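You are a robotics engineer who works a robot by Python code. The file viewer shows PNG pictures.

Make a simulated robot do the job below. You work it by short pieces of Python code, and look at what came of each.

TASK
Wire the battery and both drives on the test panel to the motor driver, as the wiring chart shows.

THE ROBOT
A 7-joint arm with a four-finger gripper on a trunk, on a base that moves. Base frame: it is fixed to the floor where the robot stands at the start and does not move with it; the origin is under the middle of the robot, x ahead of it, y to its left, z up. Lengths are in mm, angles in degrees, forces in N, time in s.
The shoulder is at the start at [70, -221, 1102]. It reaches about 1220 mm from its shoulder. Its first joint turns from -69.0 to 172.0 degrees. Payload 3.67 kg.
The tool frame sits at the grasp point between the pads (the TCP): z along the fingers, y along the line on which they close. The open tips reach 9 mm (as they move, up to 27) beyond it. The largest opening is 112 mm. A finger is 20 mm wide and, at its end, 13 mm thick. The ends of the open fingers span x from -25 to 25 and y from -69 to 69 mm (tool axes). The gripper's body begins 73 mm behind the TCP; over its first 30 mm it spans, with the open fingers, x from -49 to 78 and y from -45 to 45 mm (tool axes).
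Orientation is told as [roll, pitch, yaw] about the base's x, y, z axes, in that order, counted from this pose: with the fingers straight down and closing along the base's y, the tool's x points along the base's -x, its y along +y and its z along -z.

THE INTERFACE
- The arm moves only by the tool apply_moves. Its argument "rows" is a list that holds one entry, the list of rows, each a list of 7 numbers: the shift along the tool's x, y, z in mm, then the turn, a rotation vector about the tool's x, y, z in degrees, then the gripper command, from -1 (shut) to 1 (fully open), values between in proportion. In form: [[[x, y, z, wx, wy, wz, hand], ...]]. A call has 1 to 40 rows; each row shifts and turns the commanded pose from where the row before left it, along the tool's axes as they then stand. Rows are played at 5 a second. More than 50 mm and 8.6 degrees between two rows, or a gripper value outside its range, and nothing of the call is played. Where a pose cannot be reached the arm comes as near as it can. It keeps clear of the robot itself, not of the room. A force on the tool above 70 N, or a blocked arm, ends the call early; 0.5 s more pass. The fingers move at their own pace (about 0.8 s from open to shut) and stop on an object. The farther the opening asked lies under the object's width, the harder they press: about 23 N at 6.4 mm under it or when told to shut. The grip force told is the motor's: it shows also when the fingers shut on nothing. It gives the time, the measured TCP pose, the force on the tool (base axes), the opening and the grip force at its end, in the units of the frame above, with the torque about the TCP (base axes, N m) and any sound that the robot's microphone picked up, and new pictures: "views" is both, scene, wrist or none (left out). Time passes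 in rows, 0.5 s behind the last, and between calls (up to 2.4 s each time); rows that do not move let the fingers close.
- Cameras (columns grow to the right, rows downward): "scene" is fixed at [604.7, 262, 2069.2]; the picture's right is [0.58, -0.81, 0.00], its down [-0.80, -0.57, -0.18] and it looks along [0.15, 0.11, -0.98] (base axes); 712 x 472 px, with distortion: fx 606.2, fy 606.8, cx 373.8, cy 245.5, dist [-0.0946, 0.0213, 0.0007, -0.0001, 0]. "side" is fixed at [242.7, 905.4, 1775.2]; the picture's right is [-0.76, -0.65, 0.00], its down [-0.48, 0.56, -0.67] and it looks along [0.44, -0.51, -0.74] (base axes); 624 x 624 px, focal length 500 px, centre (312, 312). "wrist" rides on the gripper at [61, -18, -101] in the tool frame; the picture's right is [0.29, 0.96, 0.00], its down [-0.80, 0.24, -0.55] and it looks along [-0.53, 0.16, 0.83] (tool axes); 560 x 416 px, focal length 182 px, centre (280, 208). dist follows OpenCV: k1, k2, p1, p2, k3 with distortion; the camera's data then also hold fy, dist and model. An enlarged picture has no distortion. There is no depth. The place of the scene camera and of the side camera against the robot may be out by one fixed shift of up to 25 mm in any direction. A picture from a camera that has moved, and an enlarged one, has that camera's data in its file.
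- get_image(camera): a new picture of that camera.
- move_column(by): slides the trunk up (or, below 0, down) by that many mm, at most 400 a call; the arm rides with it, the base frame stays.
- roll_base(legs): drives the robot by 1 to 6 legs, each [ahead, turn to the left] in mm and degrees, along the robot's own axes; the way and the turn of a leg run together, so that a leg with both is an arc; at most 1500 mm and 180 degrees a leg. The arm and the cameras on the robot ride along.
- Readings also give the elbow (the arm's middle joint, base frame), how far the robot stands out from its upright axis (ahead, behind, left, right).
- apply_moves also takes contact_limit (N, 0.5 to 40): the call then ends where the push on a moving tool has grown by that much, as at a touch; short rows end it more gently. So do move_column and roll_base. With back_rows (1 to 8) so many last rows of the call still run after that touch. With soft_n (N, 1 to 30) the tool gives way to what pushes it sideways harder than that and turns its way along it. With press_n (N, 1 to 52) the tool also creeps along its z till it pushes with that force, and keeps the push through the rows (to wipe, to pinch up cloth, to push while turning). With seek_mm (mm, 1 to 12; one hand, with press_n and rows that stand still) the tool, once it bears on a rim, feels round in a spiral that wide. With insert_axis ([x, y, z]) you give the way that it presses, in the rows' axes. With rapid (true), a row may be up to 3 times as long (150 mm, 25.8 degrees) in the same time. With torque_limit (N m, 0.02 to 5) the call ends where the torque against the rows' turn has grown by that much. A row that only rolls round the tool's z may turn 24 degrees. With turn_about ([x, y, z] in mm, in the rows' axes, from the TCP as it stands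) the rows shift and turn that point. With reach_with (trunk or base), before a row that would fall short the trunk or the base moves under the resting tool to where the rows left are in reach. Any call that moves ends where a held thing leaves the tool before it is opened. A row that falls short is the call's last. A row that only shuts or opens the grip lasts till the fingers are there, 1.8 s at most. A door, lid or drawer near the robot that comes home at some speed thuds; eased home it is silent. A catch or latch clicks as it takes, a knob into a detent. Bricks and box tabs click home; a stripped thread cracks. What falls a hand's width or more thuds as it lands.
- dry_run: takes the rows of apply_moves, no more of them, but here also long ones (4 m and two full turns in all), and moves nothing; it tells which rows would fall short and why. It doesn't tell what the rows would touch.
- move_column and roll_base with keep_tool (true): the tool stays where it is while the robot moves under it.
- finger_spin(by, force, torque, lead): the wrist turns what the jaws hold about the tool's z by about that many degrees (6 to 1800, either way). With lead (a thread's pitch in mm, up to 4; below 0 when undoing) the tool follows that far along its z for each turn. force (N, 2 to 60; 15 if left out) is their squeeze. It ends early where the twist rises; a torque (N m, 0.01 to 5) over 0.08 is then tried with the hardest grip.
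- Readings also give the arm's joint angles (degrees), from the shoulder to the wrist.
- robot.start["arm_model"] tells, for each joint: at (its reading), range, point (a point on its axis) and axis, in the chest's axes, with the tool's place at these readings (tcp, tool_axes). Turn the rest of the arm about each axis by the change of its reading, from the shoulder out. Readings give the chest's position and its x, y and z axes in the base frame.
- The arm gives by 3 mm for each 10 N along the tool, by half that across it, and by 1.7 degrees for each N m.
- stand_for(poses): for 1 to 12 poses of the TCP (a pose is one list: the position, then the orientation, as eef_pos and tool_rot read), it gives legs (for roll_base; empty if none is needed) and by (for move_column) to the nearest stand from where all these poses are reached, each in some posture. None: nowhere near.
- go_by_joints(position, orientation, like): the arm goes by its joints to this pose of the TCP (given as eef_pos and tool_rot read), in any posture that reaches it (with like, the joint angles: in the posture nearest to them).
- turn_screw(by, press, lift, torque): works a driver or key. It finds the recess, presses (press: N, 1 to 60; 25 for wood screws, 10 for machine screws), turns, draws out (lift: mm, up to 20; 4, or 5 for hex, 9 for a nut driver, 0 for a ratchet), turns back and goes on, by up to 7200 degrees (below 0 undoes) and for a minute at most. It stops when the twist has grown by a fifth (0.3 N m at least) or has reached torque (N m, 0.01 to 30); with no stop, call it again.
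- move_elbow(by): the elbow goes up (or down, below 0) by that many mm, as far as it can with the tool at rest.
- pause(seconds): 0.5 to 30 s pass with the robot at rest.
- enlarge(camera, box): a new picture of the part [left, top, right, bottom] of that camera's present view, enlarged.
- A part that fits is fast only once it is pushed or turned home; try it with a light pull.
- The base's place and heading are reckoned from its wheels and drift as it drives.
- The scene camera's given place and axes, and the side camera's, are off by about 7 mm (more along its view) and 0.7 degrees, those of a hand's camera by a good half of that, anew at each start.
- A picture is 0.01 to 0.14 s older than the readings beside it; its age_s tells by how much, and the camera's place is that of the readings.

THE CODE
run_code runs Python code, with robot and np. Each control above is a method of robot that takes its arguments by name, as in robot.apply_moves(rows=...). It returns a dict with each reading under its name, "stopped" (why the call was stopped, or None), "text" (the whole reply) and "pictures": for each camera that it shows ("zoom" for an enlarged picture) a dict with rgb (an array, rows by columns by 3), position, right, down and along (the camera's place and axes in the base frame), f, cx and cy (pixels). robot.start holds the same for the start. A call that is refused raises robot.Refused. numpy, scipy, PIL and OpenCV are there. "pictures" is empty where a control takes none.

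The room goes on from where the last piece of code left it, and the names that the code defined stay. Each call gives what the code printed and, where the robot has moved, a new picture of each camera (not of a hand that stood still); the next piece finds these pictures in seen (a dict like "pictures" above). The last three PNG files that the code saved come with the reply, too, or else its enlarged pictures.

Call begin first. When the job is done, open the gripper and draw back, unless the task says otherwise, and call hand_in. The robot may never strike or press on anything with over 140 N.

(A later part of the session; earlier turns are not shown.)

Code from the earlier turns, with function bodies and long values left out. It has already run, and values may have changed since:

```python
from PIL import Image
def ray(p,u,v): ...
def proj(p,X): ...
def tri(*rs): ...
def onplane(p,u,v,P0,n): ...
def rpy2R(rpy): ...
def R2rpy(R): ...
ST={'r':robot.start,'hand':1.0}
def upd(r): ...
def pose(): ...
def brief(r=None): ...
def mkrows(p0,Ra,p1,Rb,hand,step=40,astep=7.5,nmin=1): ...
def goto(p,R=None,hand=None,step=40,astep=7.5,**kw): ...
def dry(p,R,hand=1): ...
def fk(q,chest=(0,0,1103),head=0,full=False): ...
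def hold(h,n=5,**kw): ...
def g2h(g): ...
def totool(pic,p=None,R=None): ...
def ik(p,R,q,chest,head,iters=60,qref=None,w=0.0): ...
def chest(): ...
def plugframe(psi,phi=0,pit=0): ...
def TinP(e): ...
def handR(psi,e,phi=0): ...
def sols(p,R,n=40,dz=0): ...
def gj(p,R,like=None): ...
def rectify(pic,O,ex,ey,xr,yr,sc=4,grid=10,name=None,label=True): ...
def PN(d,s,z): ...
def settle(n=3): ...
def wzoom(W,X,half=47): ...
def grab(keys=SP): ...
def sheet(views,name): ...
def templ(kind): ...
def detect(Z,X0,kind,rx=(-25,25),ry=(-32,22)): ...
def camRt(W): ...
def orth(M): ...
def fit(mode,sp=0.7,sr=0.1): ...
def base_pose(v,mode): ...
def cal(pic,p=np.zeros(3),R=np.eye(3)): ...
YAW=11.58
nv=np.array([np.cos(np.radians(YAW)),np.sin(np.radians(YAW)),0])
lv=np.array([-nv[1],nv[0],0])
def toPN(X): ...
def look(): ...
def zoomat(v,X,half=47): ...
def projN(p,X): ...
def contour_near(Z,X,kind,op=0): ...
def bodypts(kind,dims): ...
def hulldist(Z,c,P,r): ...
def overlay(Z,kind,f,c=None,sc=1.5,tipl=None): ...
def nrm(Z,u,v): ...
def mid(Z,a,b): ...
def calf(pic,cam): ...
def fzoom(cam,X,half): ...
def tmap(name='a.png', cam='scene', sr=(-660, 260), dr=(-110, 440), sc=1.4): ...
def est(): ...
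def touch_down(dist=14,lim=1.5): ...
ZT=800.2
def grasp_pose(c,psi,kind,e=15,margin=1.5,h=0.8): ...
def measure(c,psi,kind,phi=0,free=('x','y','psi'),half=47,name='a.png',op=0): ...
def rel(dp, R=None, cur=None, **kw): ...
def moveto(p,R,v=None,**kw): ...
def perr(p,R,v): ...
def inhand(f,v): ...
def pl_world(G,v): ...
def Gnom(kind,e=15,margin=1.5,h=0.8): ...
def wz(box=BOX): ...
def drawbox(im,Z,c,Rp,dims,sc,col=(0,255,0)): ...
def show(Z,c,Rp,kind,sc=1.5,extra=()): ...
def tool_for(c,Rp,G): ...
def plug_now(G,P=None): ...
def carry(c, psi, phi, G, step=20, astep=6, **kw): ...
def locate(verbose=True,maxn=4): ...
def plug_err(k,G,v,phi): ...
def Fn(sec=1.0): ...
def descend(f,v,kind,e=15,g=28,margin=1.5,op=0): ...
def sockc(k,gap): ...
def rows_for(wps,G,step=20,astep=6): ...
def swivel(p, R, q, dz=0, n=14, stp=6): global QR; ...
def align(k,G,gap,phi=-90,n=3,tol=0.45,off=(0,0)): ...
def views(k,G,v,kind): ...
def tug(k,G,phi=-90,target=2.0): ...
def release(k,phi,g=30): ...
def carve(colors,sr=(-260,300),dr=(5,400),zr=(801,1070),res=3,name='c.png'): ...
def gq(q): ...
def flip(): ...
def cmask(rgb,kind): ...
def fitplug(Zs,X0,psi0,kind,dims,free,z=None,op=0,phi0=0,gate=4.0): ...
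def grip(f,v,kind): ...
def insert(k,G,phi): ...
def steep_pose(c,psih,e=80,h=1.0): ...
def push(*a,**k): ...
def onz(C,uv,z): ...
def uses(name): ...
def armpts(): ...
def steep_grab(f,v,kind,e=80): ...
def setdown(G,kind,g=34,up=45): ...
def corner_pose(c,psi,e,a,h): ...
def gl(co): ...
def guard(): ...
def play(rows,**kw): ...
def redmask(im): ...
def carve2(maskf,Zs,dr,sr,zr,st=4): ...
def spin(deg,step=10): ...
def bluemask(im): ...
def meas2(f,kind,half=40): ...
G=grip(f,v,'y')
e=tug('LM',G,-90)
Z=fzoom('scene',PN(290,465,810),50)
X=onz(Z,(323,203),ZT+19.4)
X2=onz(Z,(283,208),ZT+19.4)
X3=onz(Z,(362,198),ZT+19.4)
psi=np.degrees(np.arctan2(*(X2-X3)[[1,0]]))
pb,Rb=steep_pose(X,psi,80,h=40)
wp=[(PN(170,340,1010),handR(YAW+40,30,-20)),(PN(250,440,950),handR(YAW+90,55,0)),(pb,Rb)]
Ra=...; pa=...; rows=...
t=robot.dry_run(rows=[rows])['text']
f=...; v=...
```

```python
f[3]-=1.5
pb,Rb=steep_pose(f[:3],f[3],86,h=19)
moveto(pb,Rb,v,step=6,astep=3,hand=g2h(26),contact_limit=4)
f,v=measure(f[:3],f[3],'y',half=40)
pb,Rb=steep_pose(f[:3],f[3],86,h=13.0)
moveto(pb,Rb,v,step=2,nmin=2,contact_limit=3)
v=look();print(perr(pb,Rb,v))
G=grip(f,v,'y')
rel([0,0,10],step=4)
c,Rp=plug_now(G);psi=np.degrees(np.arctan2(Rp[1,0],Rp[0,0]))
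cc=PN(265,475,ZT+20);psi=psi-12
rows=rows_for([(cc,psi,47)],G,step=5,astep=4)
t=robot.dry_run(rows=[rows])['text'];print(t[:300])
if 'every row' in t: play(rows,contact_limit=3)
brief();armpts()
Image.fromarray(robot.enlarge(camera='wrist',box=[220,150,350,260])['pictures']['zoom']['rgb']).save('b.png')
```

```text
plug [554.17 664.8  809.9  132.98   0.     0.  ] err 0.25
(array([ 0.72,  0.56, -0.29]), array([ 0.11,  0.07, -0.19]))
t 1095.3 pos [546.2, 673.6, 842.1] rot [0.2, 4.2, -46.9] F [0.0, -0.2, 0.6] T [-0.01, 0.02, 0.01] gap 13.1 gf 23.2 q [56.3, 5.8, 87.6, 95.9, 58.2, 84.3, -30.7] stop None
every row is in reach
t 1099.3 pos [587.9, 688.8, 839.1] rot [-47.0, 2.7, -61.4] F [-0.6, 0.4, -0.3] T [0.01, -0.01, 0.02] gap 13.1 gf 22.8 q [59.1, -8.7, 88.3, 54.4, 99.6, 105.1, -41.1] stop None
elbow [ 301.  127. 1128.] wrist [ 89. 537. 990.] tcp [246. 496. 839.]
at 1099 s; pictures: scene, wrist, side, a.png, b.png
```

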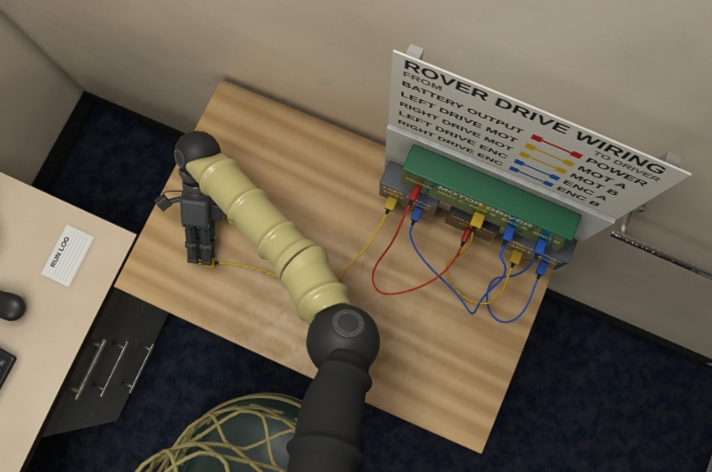

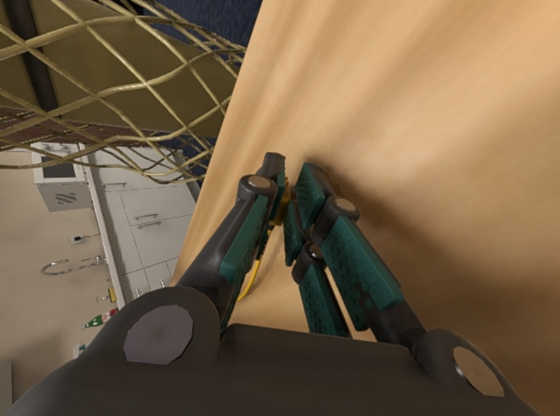

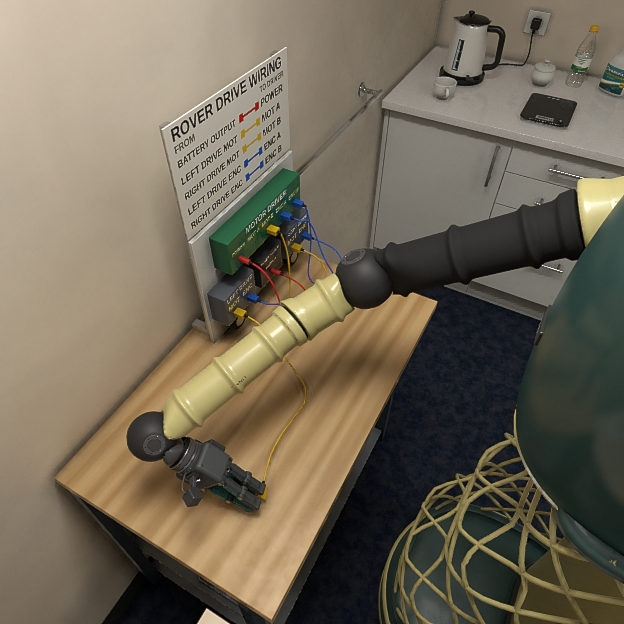

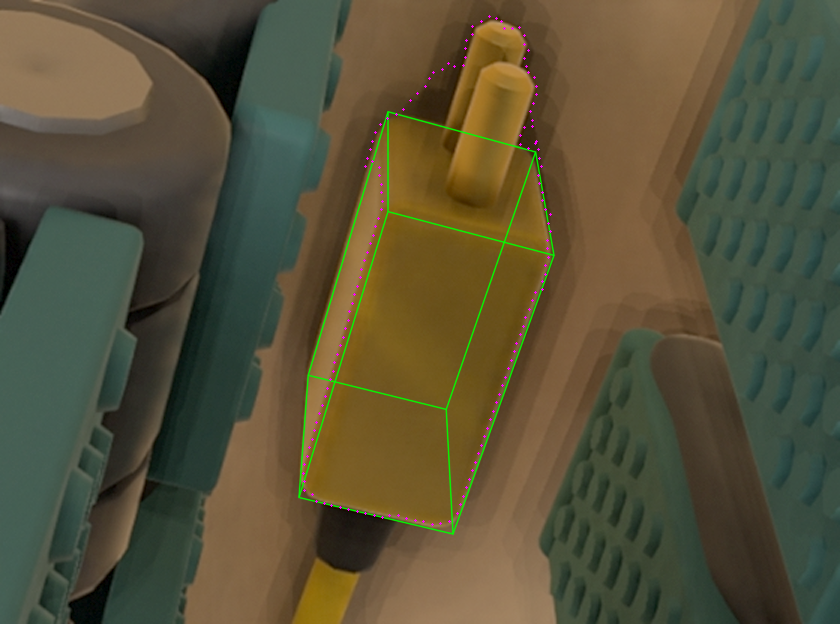

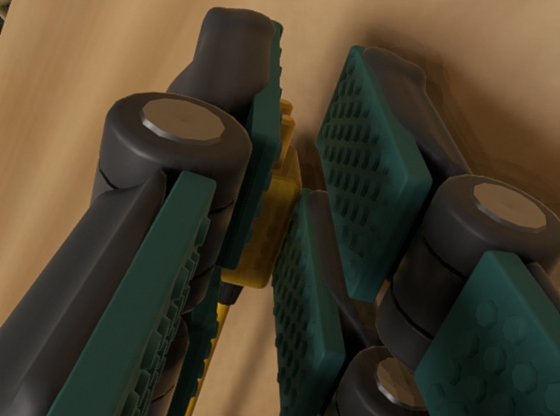

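```python
c,Rp=plug_now(G)
ST['okstop']=True; rel([0,0,ZT+10.4-c[2]],step=0.8,contact_limit=2); ST['okstop']=False
c,Rp=plug_now(G);print(toPN(c));brief()
right=-plugframe(psi)[:,1]
rel([0,0,1],nmin=1)
hold(g2h(20),3);brief()
Image.fromarray(robot.enlarge(camera='wrist',box=[220,150,350,260])['pictures']['zoom']['rgb']).save('a.png')
rel(right*22+[0,0,1],step=3,contact_limit=3)
rel([0,0,25],step=8)
pb,Rb=steep_pose(c,psi,75,h=35)
goto(pb,Rb,step=8,astep=5,hand=g2h(36),contact_limit=5);brief()
v=look();X=c+right*4;X[2]=ZT+6.2;Z=zoomat(v,X,47);Image.fromarray(show(Z,X,plugframe(psi),'yf')).save('b.png')
```

```text
[263.66 475.11 813.19]
t 1101.7 pos [587.7, 689.4, 834.4] rot [-47.1, 2.6, -61.5] F [0.3, -0.7, 0.1] T [0.02, 0.01, 0.03] gap 13.1 gf 22.6 q [60.7, -9.1, 84.5, 53.6, 103.2, 103.0, -42.1] stop None
t 1103.1 pos [588.1, 689.2, 833.8] rot [-47.1, 2.5, -61.6] F [0.4, 0.6, 2.1] T [-0.02, -0.02, 0.01] gap 19.8 gf 0.1 q [60.8, -9.0, 84.5, 53.9, 103.2, 103.0, -41.8] stop None
t 1108.8 pos [569.8, 672.5, 867.3] rot [-0.3, 14.7, -59.2] F [-0.5, -0.1, 0.2] T [-0.02, -0.03, 0.0] gap 36.0 gf 0.0 q [65.4, 10.0, 81.4, 98.0, 69.0, 67.6, -19.2] stop None
at 1109 s; pictures: scene, wrist, side, a.png, b.png
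```

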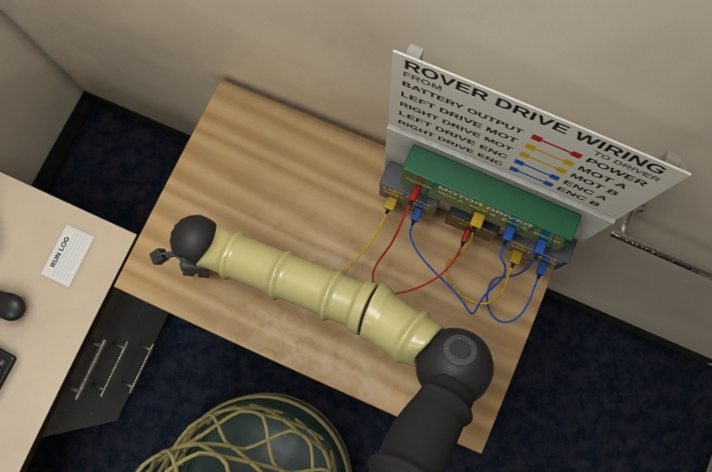

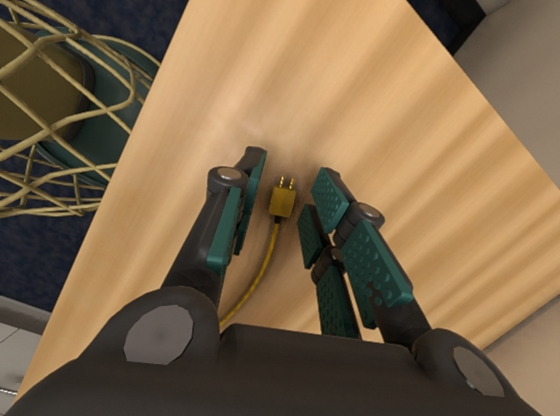

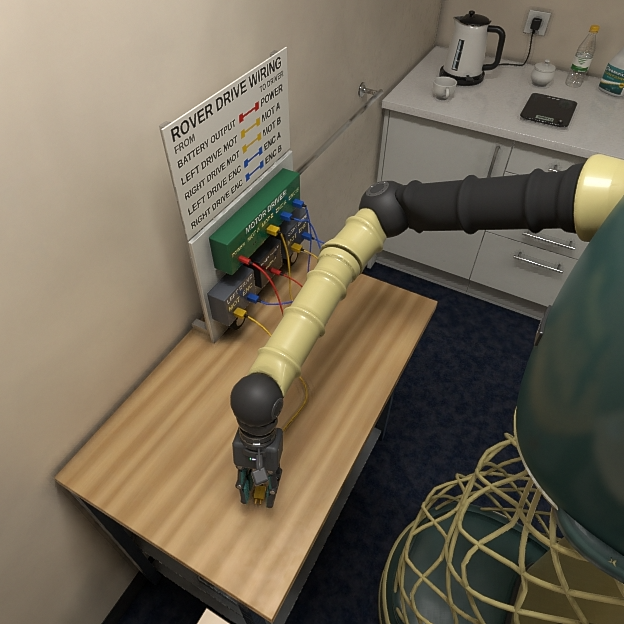

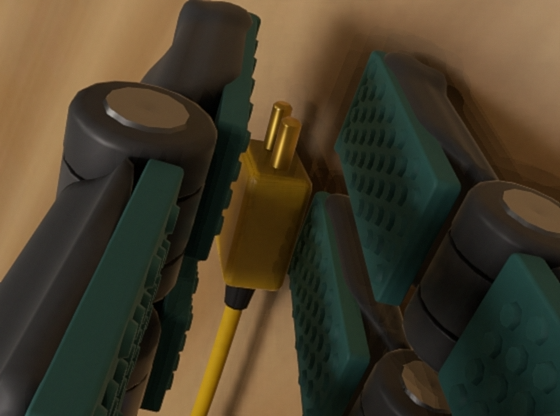

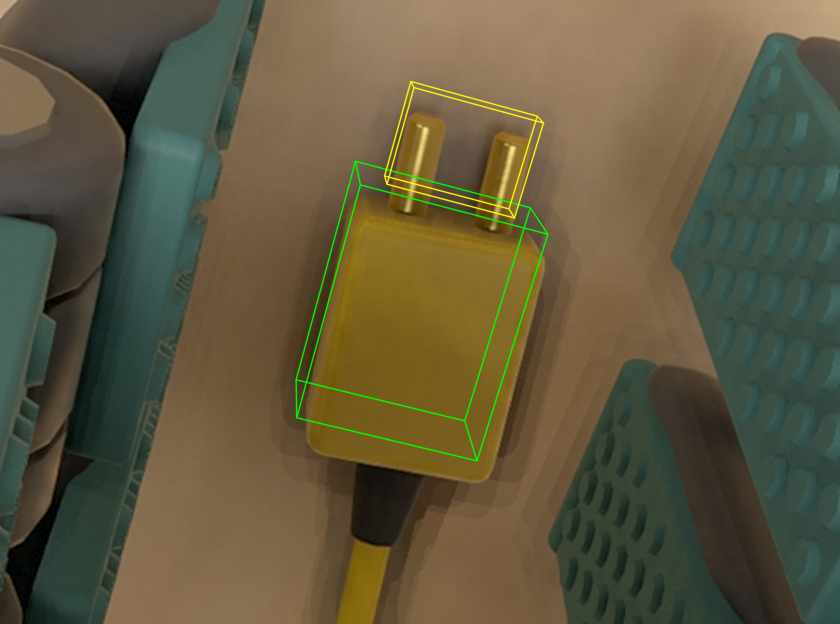

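```python
f,v=measure(X+plugframe(psi)@np.array([-3,-1,0]),psi+2,'yf',half=40);print(toPN(f[:3]),f[3]-YAW)
REDP=np.array([PN(*x_) for x_ in [(174,115,870),(170,85,866),(168,125,881),(152,125,912),(148,122,942),(132,124,972),(115,124,1002),(100,125,1025),(134,48,900),(190,0,880),(170,-40,930)]])
def clear():
    pts=armpts();a_,b_=pts[3],pts[5];t_=np.clip((REDP-a_)@(b_-a_)/((b_-a_)@(b_-a_)),0,1)
    d_=np.linalg.norm(REDP-(a_+np.outer(t_,b_-a_)),axis=1).min();print('  forearm axis to cables %.0f'%d_);return d_
for e_,up_ in [(50,45),(32,45),(22,40)]:
    pb,Rb=grasp_pose(f[:3],f[3],'yf',e_,2.0 if e_<30 else -20)
    pa,Ra=pose();rows=mkrows(pa,Ra,pb+[0,0,up_],Rb,g2h(34),8,3)
    t=robot.dry_run(rows=[rows])['text']
    if 'every row' not in t: print(t[:300]);break
    play(rows,contact_limit=5);brief()
    if clear()<75: break
Z=fzoom('side',PN(220,350,830),110);Image.fromarray(Z['rgb']).save('b.png')
```

```text
plug [581.19 665.91 806.4  124.28   0.     0.  ] err 0.35
[257.23 473.75 806.4 ] 112.70277608894438
t 1112.3 pos [583.3, 661.0, 881.3] rot [0.2, 40.1, -55.5] F [0.7, 0.7, 0.5] T [0.04, 0.02, 0.01] gap 34.0 gf 0.0 q [57.5, 19.3, 90.1, 98.0, 84.2, 51.6, -43.1] stop None
elbow [ 313. -125. 1119.] wrist [ 200.  337. 1050.] tcp [255. 469. 881.]
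  forearm axis to cables 153
t 1113.9 pos [584.2, 665.1, 881.0] rot [0.1, 58.1, -55.7] F [0.2, 0.5, 1.2] T [-0.02, -0.02, 0.02] gap 34.0 gf 0.1 q [48.2, 21.1, 98.7, 94.0, 100.7, 47.7, -63.9] stop None
elbow [ 362. -141. 1061.] wrist [181. 300. 999.] tcp [254. 473. 881.]
  forearm axis to cables 121
t 1115.3 pos [593.3, 646.5, 874.4] rot [0.3, 67.8, -55.3] F [0.3, 0.1, 1.2] T [-0.01, -0.01, -0.02] gap 34.0 gf 0.0 q [41.9, 22.3, 105.0, 90.8, 111.5, 49.9, -77.8] stop None
elbow [ 400. -152. 1027.] wrist [169. 264. 958.] tcp [248. 453. 875.]
  forearm axis to cables 93
at 1115 s; pictures: scene, wrist, side, a.png, b.png
```

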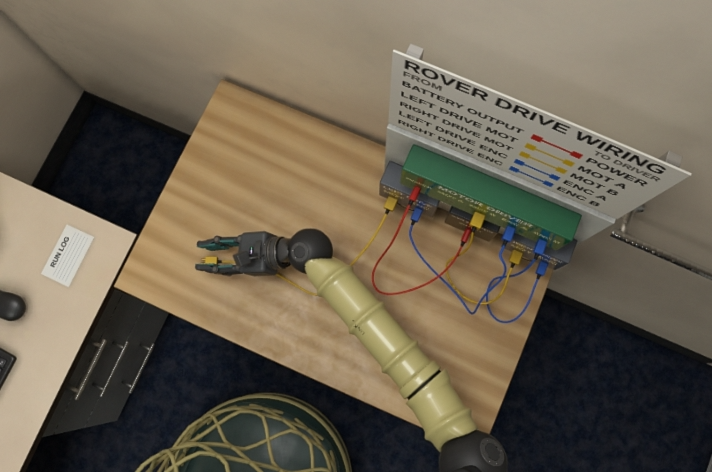

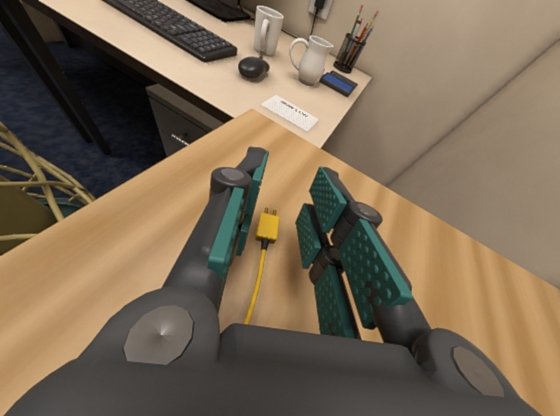

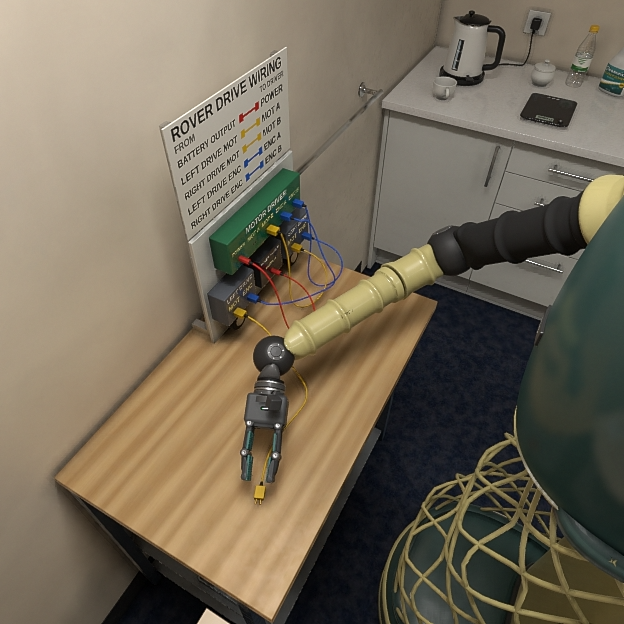

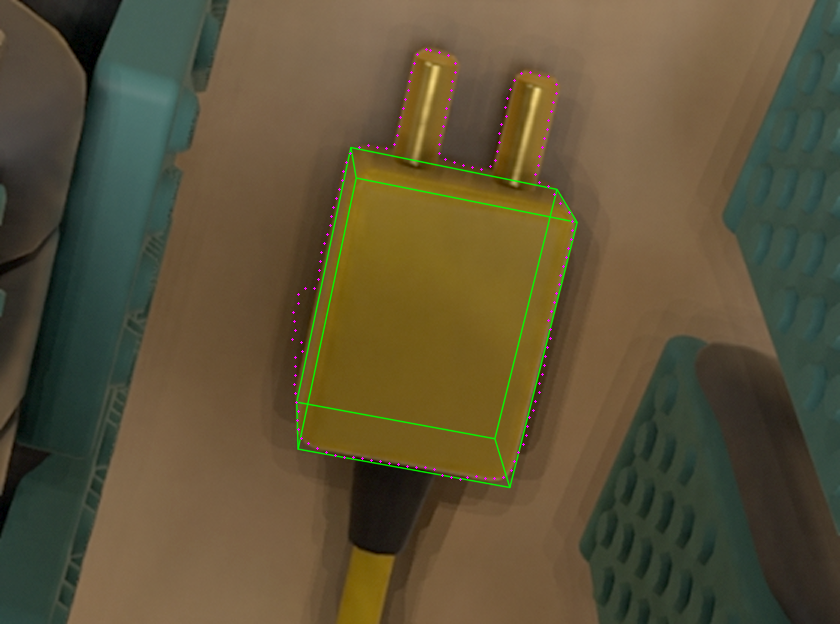

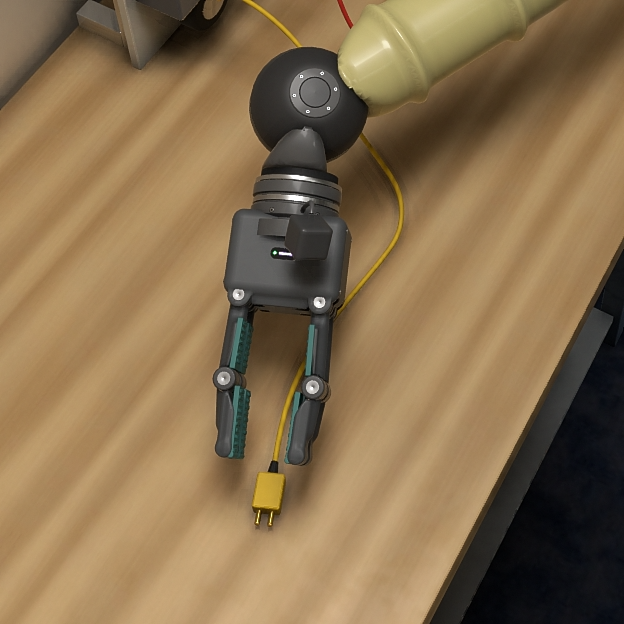

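```python
f,v=measure(f[:3],f[3],'yf',half=40)
pb,Rb=grasp_pose(f[:3],f[3],'yf',15,2.0)
moveto(pb+[0,0,20],Rb,v,step=6,astep=2,hand=g2h(33),contact_limit=4);clear()
f,v=measure(f[:3],f[3],'yf',half=40)
f,v=descend(f,v,'yf',g=33,margin=2.0);brief();clear()
Z=fzoom('side',PN(220,350,830),110);Image.fromarray(Z['rgb']).save('b.png')
```

```text
plug [581.14 665.22 806.4  123.86   0.     0.  ] err 0.12
elbow [ 428. -137.  997.] wrist [166. 257. 911.] tcp [249. 455. 853.]
  forearm axis to cables 87
plug [581.   665.58 806.4  123.86   0.     0.  ] err 0.12
plug [581.24 665.37 806.4  124.07   0.     0.  ] err 0.13
  err [ 0.84 -0.53 -3.2 ] [-0.29 -0.06  0.29] [0.6, 0.6, 0.3]
plug [580.73 665.26 806.4  124.12   0.     0.  ] err 0.14
  err [ 0.54 -0.24 -0.6 ] [-0.3  -0.04  0.29] [-0.1, -0.4, -0.1]
  final err [ 0.54 -0.24 -0.6 ] [-0.3  -0.04  0.29]
t 1120.6 pos [592.5, 646.7, 832.9] rot [0.5, 75.3, -55.7] F [-0.1, -0.4, -0.1] T [0.03, 0.01, 0.03] gap 33.7 gf 0.1 q [35.7, 19.9, 109.3, 83.8, 118.5, 53.0, -89.9] stop None
elbow [ 436. -132.  989.] wrist [169. 256. 890.] tcp [250. 454. 833.]
  forearm axis to cables 81
at 1121 s; pictures: scene, wrist, side, a.png, b.png
```

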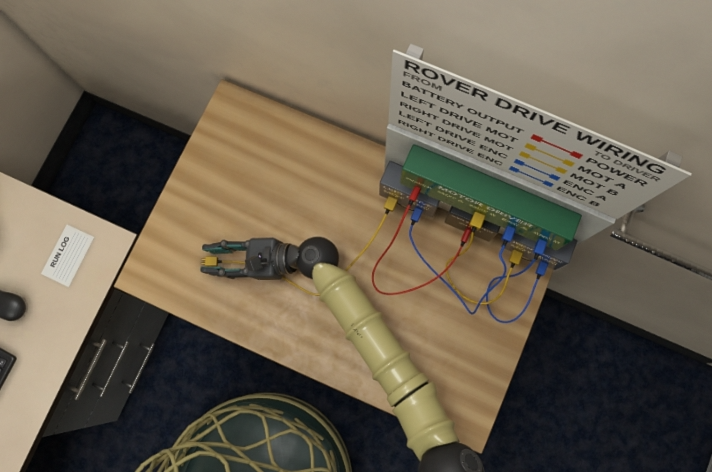

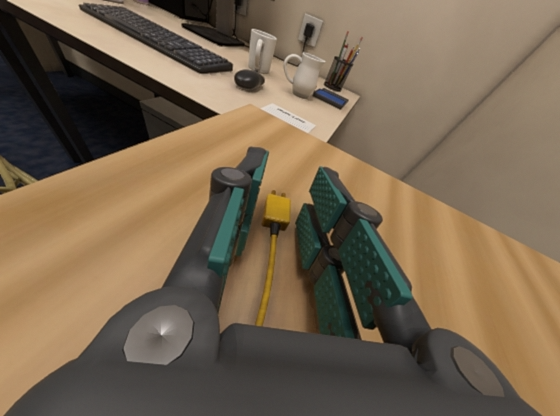

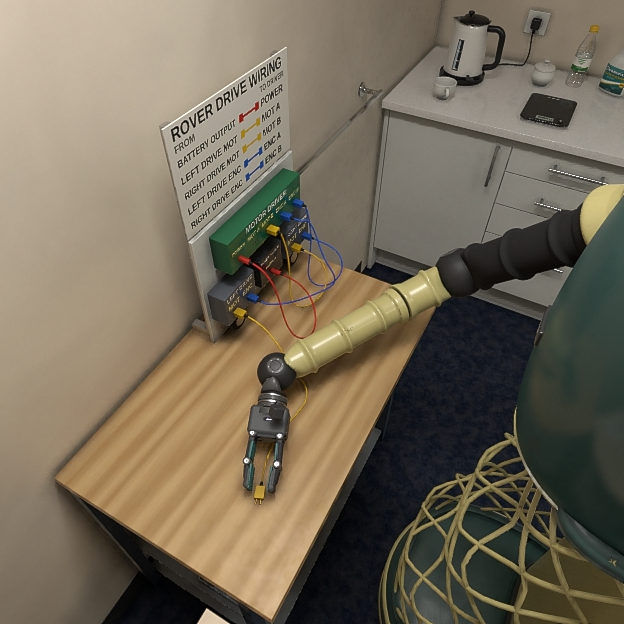

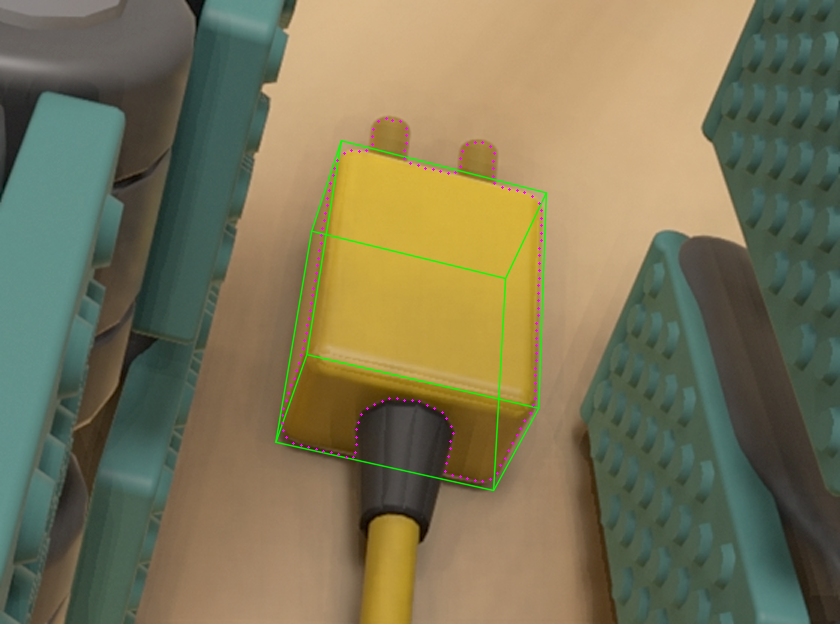

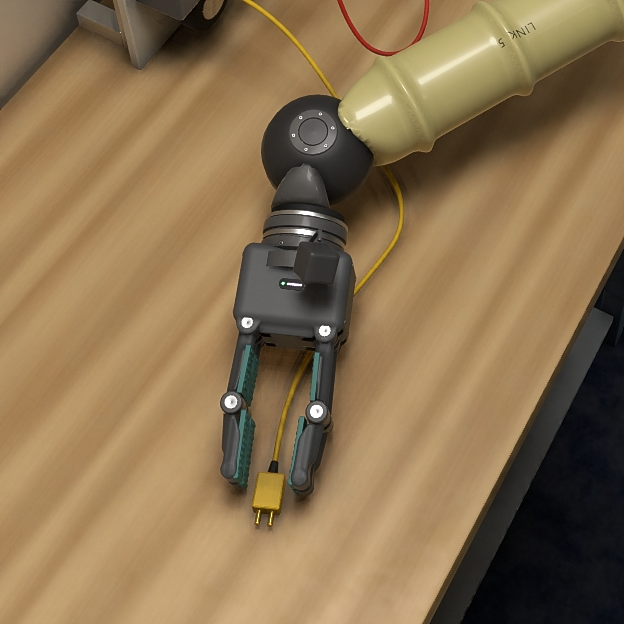

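```python
G=grip(f,v,'yf');print(G[0])
rel([0,0,30],step=6,contact_limit=4)
v=look();c,Rp=plug_now(G,v['P'])
Image.fromarray(show(zoomat(v,c,40),c,Rp,'yf')).save('a.png')
wps=[(PN(250,450,960),YAW+100,0),(PN(225,380,1030),YAW+60,0),(PN(205,250,1060),YAW+25,0),(PN(195,110,1070),YAW+5,0),(PN(160,60,1055),YAW,0),(sockc('MOTA',90),YAW,0),(sockc('MOTA',35),YAW,0)]
rows=rows_for(wps,G,step=25,astep=7);print(len(rows))
print(robot.dry_run(rows=[rows[:40]])['text'][:500])
```

```text
t 1122.5 pos [592.9, 646.3, 832.6] rot [0.5, 75.3, -55.8] F [-0.4, 0.6, -1.3] T [0.02, 0.02, -0.02] gap 19.6 gf 22.7 q [35.7, 20.0, 109.4, 83.8, 118.6, 53.1, -90.0] stop None
[-19.99  -0.4   26.84]
32
every row is in reach
at 1125 s; pictures: scene, wrist, side, a.png
```

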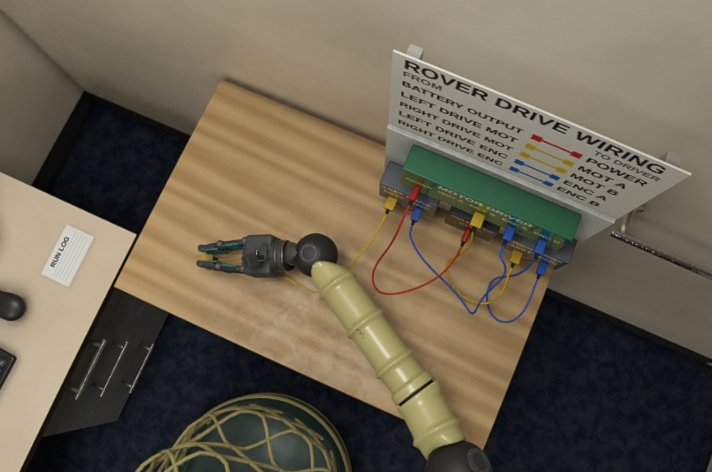

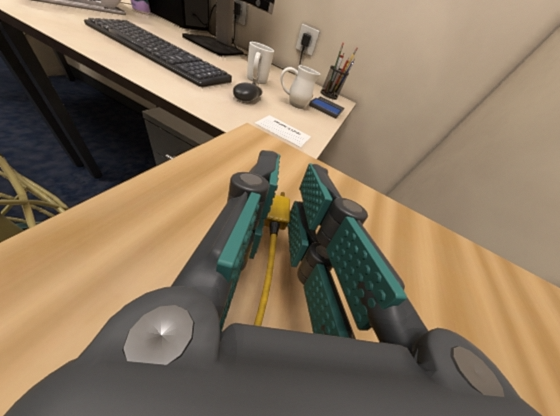

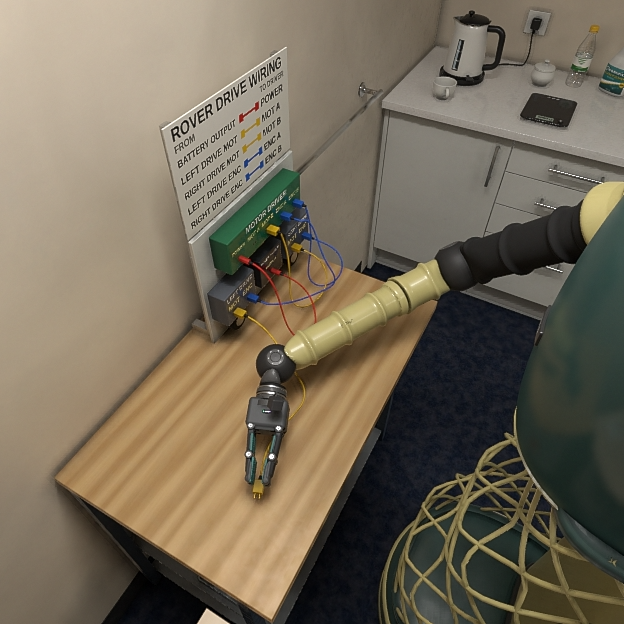

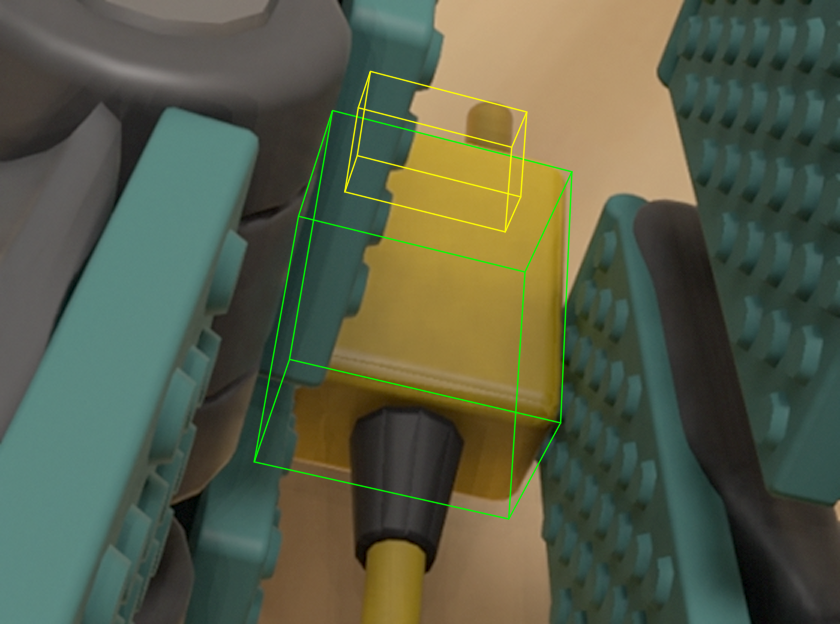

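```python
G=(G[0]+0.5*G[1][:,0]+0.25*G[1][:,2],G[1])
play(rows_for(wps[:3],G,step=18,astep=5));brief();armpts()
Z=fzoom('side',PN(150,220,930),120);Image.fromarray(Z['rgb']).save('a.png')
play(rows_for(wps[3:5],G,step=8,astep=3),contact_limit=3);brief();armpts()
Z=fzoom('side',PN(120,120,940),100);Image.fromarray(Z['rgb']).save('b.png')
```

```text
t 1130.0 pos [658.2, 444.1, 1085.9] rot [0.4, 75.3, -142.5] F [0.3, -0.7, 0.0] T [0.03, 0.02, 0.0] gap 19.6 gf 22.7 q [16.0, 35.4, 128.3, 138.5, -14.7, 58.2, 48.5] stop None
elbow [ 595. -264.  971.] wrist [ 419.  150. 1142.] tcp [ 226.  242. 1086.]
t 1138.5 pos [738.9, 274.3, 1081.3] rot [0.3, 75.3, -168.1] F [0.2, 0.0, -0.6] T [0.0, -0.03, 0.01] gap 19.6 gf 23.2 q [24.0, 52.5, 123.2, 138.2, -23.4, 73.5, 75.5] stop None
elbow [ 584. -380. 1084.] wrist [ 396.   60. 1136.] tcp [ 182.   60. 1080.]
at 1138 s; pictures: scene, wrist, side, a.png, b.png
```

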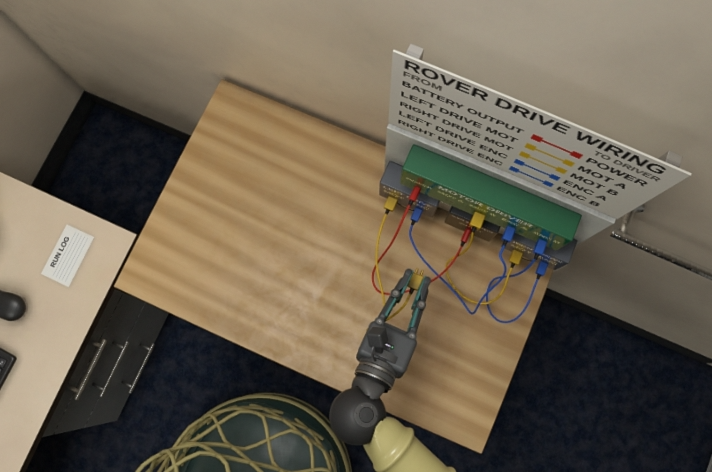

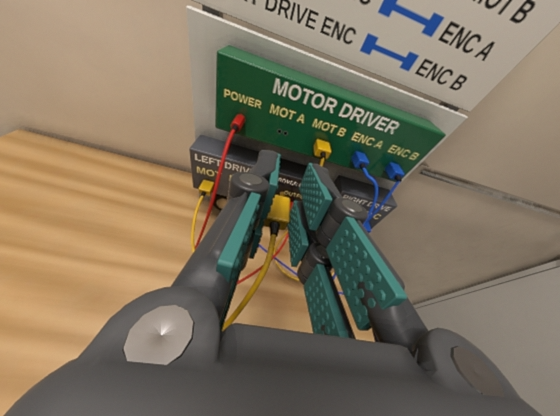

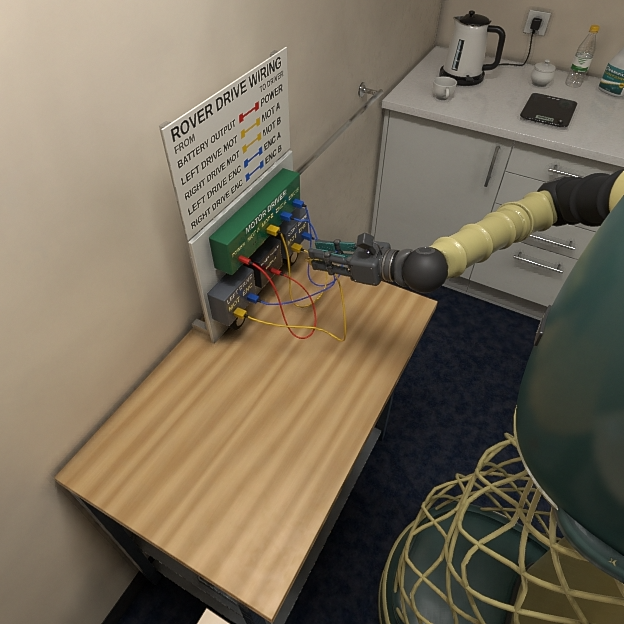

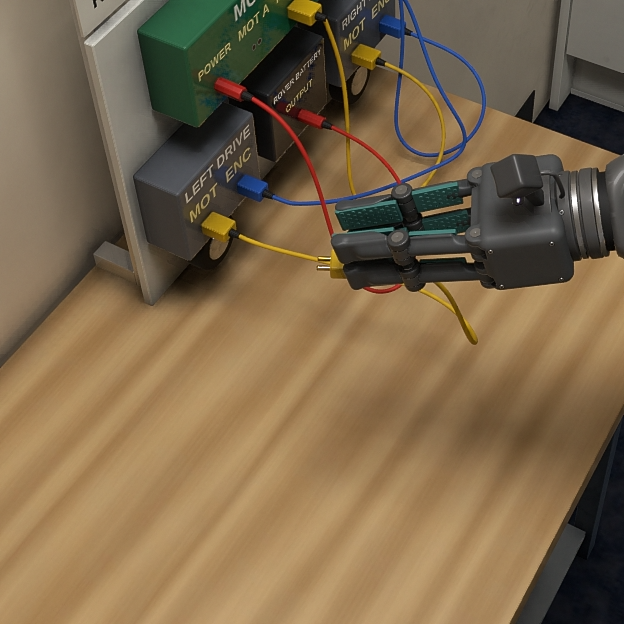

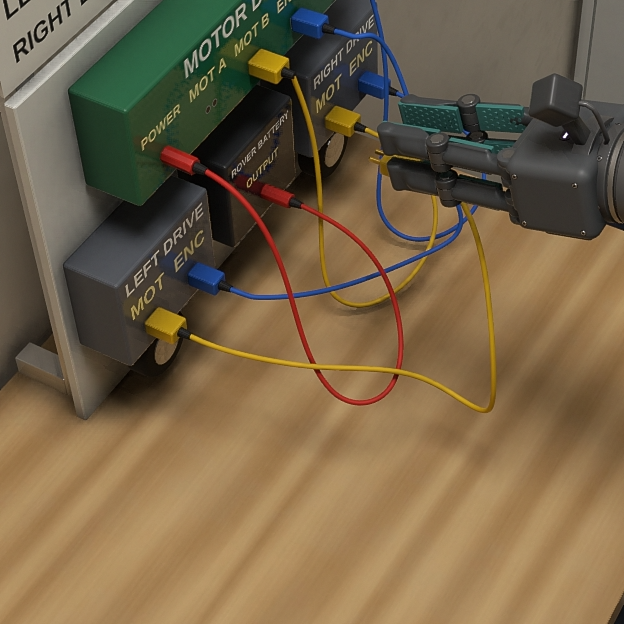

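```python
play(rows_for(wps[5:],G,step=10,astep=3),contact_limit=4);brief()
v=locate(True)
v=align('MOTA',G,25,0,n=1)
v=align('MOTA',G,13.5,0,n=4,tol=0.5)
views('MOTA',G,v,'yf')
```

```text
t 1143.5 pos [848.2, 297.3, 1070.9] rot [0.3, 75.3, -168.1] F [0.0, 0.1, -0.3] T [0.0, -0.02, -0.01] gap 19.6 gf 22.6 q [31.1, 47.6, 124.4, 125.2, -17.5, 66.1, 73.7] stop None
  located by [] corr [0. 0. 0.] cost 0.0
  tip(d,s,z) [23.67 -0.58 -0.14] front [33.67 -0.57 -0.17] ang(n,l,z) [-0.1  -0.15 -0.04] F(n,l,z) [-0.51 -0.51 -0.4 ]
  tip(d,s,z) [15.82 -0.1  -0.89] front [25.82 -0.08 -0.91] ang(n,l,z) [-0.12 -0.11 -0.08] F(n,l,z) [0.65 0.17 0.7 ]
  tip(d,s,z) [15.74 -0.12 -0.79] front [25.74 -0.1  -0.81] ang(n,l,z) [-0.13 -0.13 -0.09] F(n,l,z) [-0.57 -0.29  1.  ]
  tip(d,s,z) [ 3.91  0.55 -0.5 ] front [13.91  0.56 -0.41] ang(n,l,z) [ 0.18  0.48 -0.03] F(n,l,z) [0.18 0.37 0.6 ]
  tip(d,s,z) [ 3.58 -0.23 -0.13] front [13.58 -0.22 -0.15] ang(n,l,z) [-0.05 -0.14 -0.03] F(n,l,z) [-0.29  0.06 -0.2 ]
at 1149 s; pictures: scene, wrist, side, a.png, b.png, c.png
```

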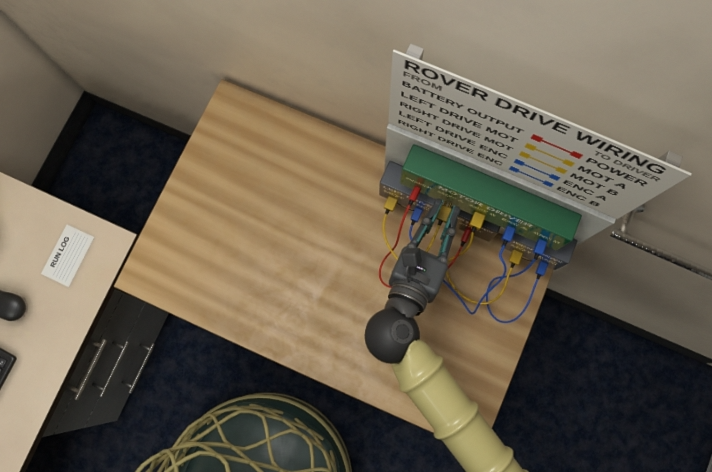

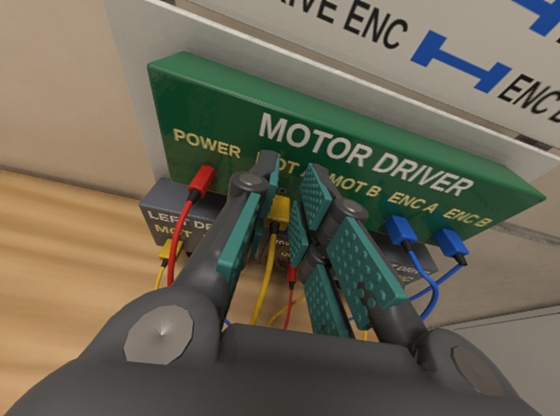

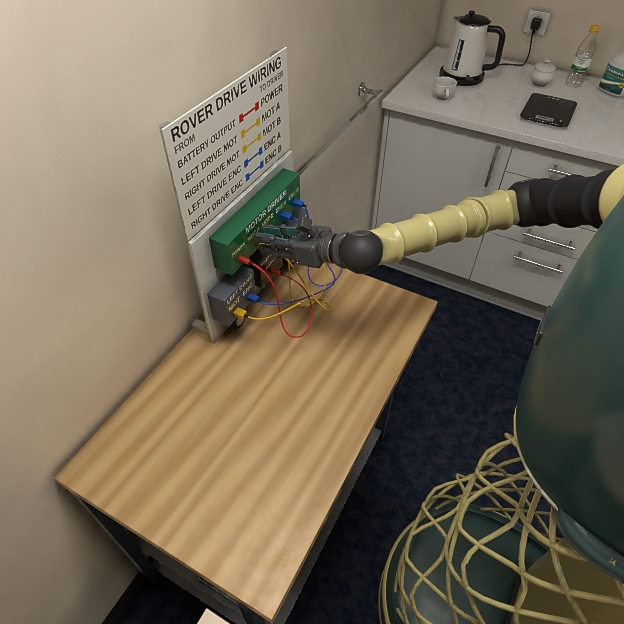

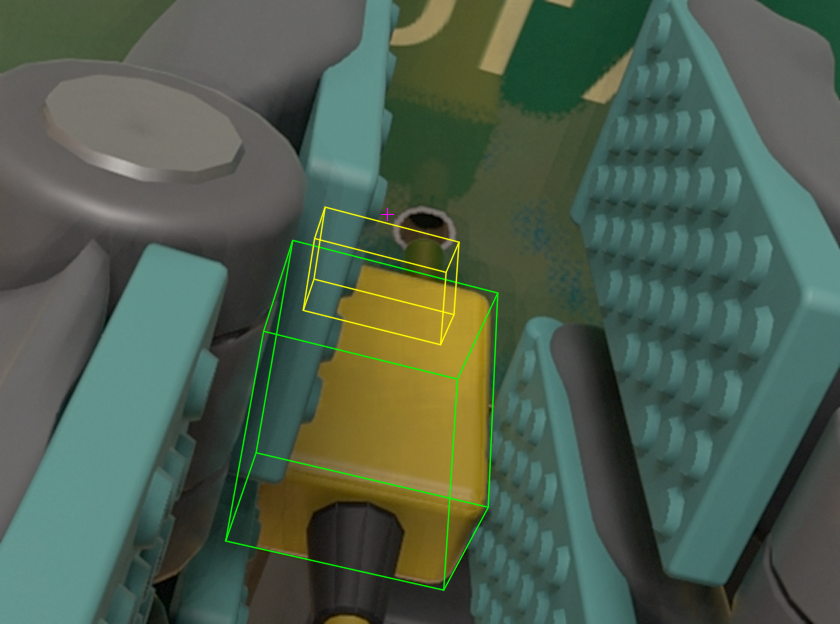

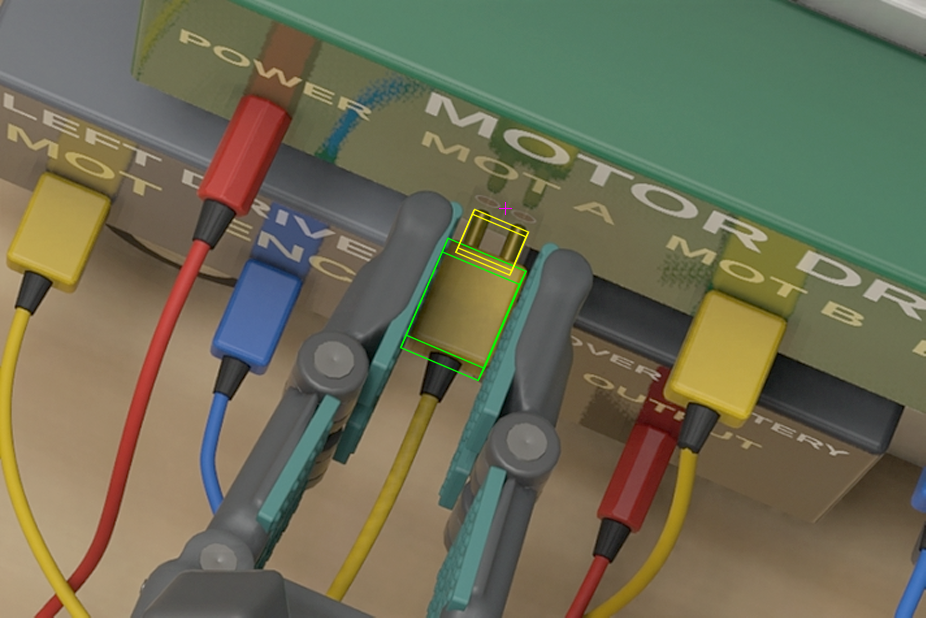

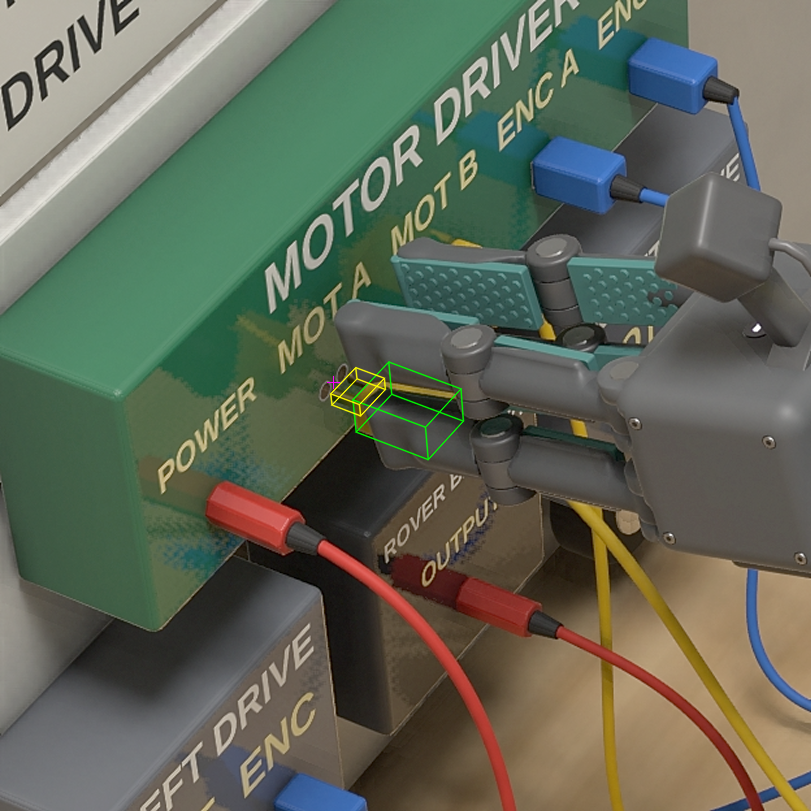

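```python
ok,v=insert('MOTA',G,0);print(ok)
views('MOTA',G,v,'yf')
```

```text
tip(d,s,z) [ 3.58 -0.19 -0.13] front [13.58 -0.18 -0.16] ang(n,l,z) [-0.04 -0.14 -0.03] F(n,l,z) [-0.2  -0.47 -0.9 ]
STOPPED stopped in row 9: the force on the tool changed by as much as was asked; the commanded pos
  F [-2.29 -2.19  1.3 ] T [-0.03  0.02 -0.09] []
  tip(d,s,z) [-0.55  0.62  0.29] front [9.45 0.66 0.27] ang(n,l,z) [-0.09 -0.1  -0.26] F(n,l,z) [-1.62 -1.91  0.7 ]
NOT IN
False
at 1153 s; pictures: scene, wrist, side, a.png, b.png, c.png
```

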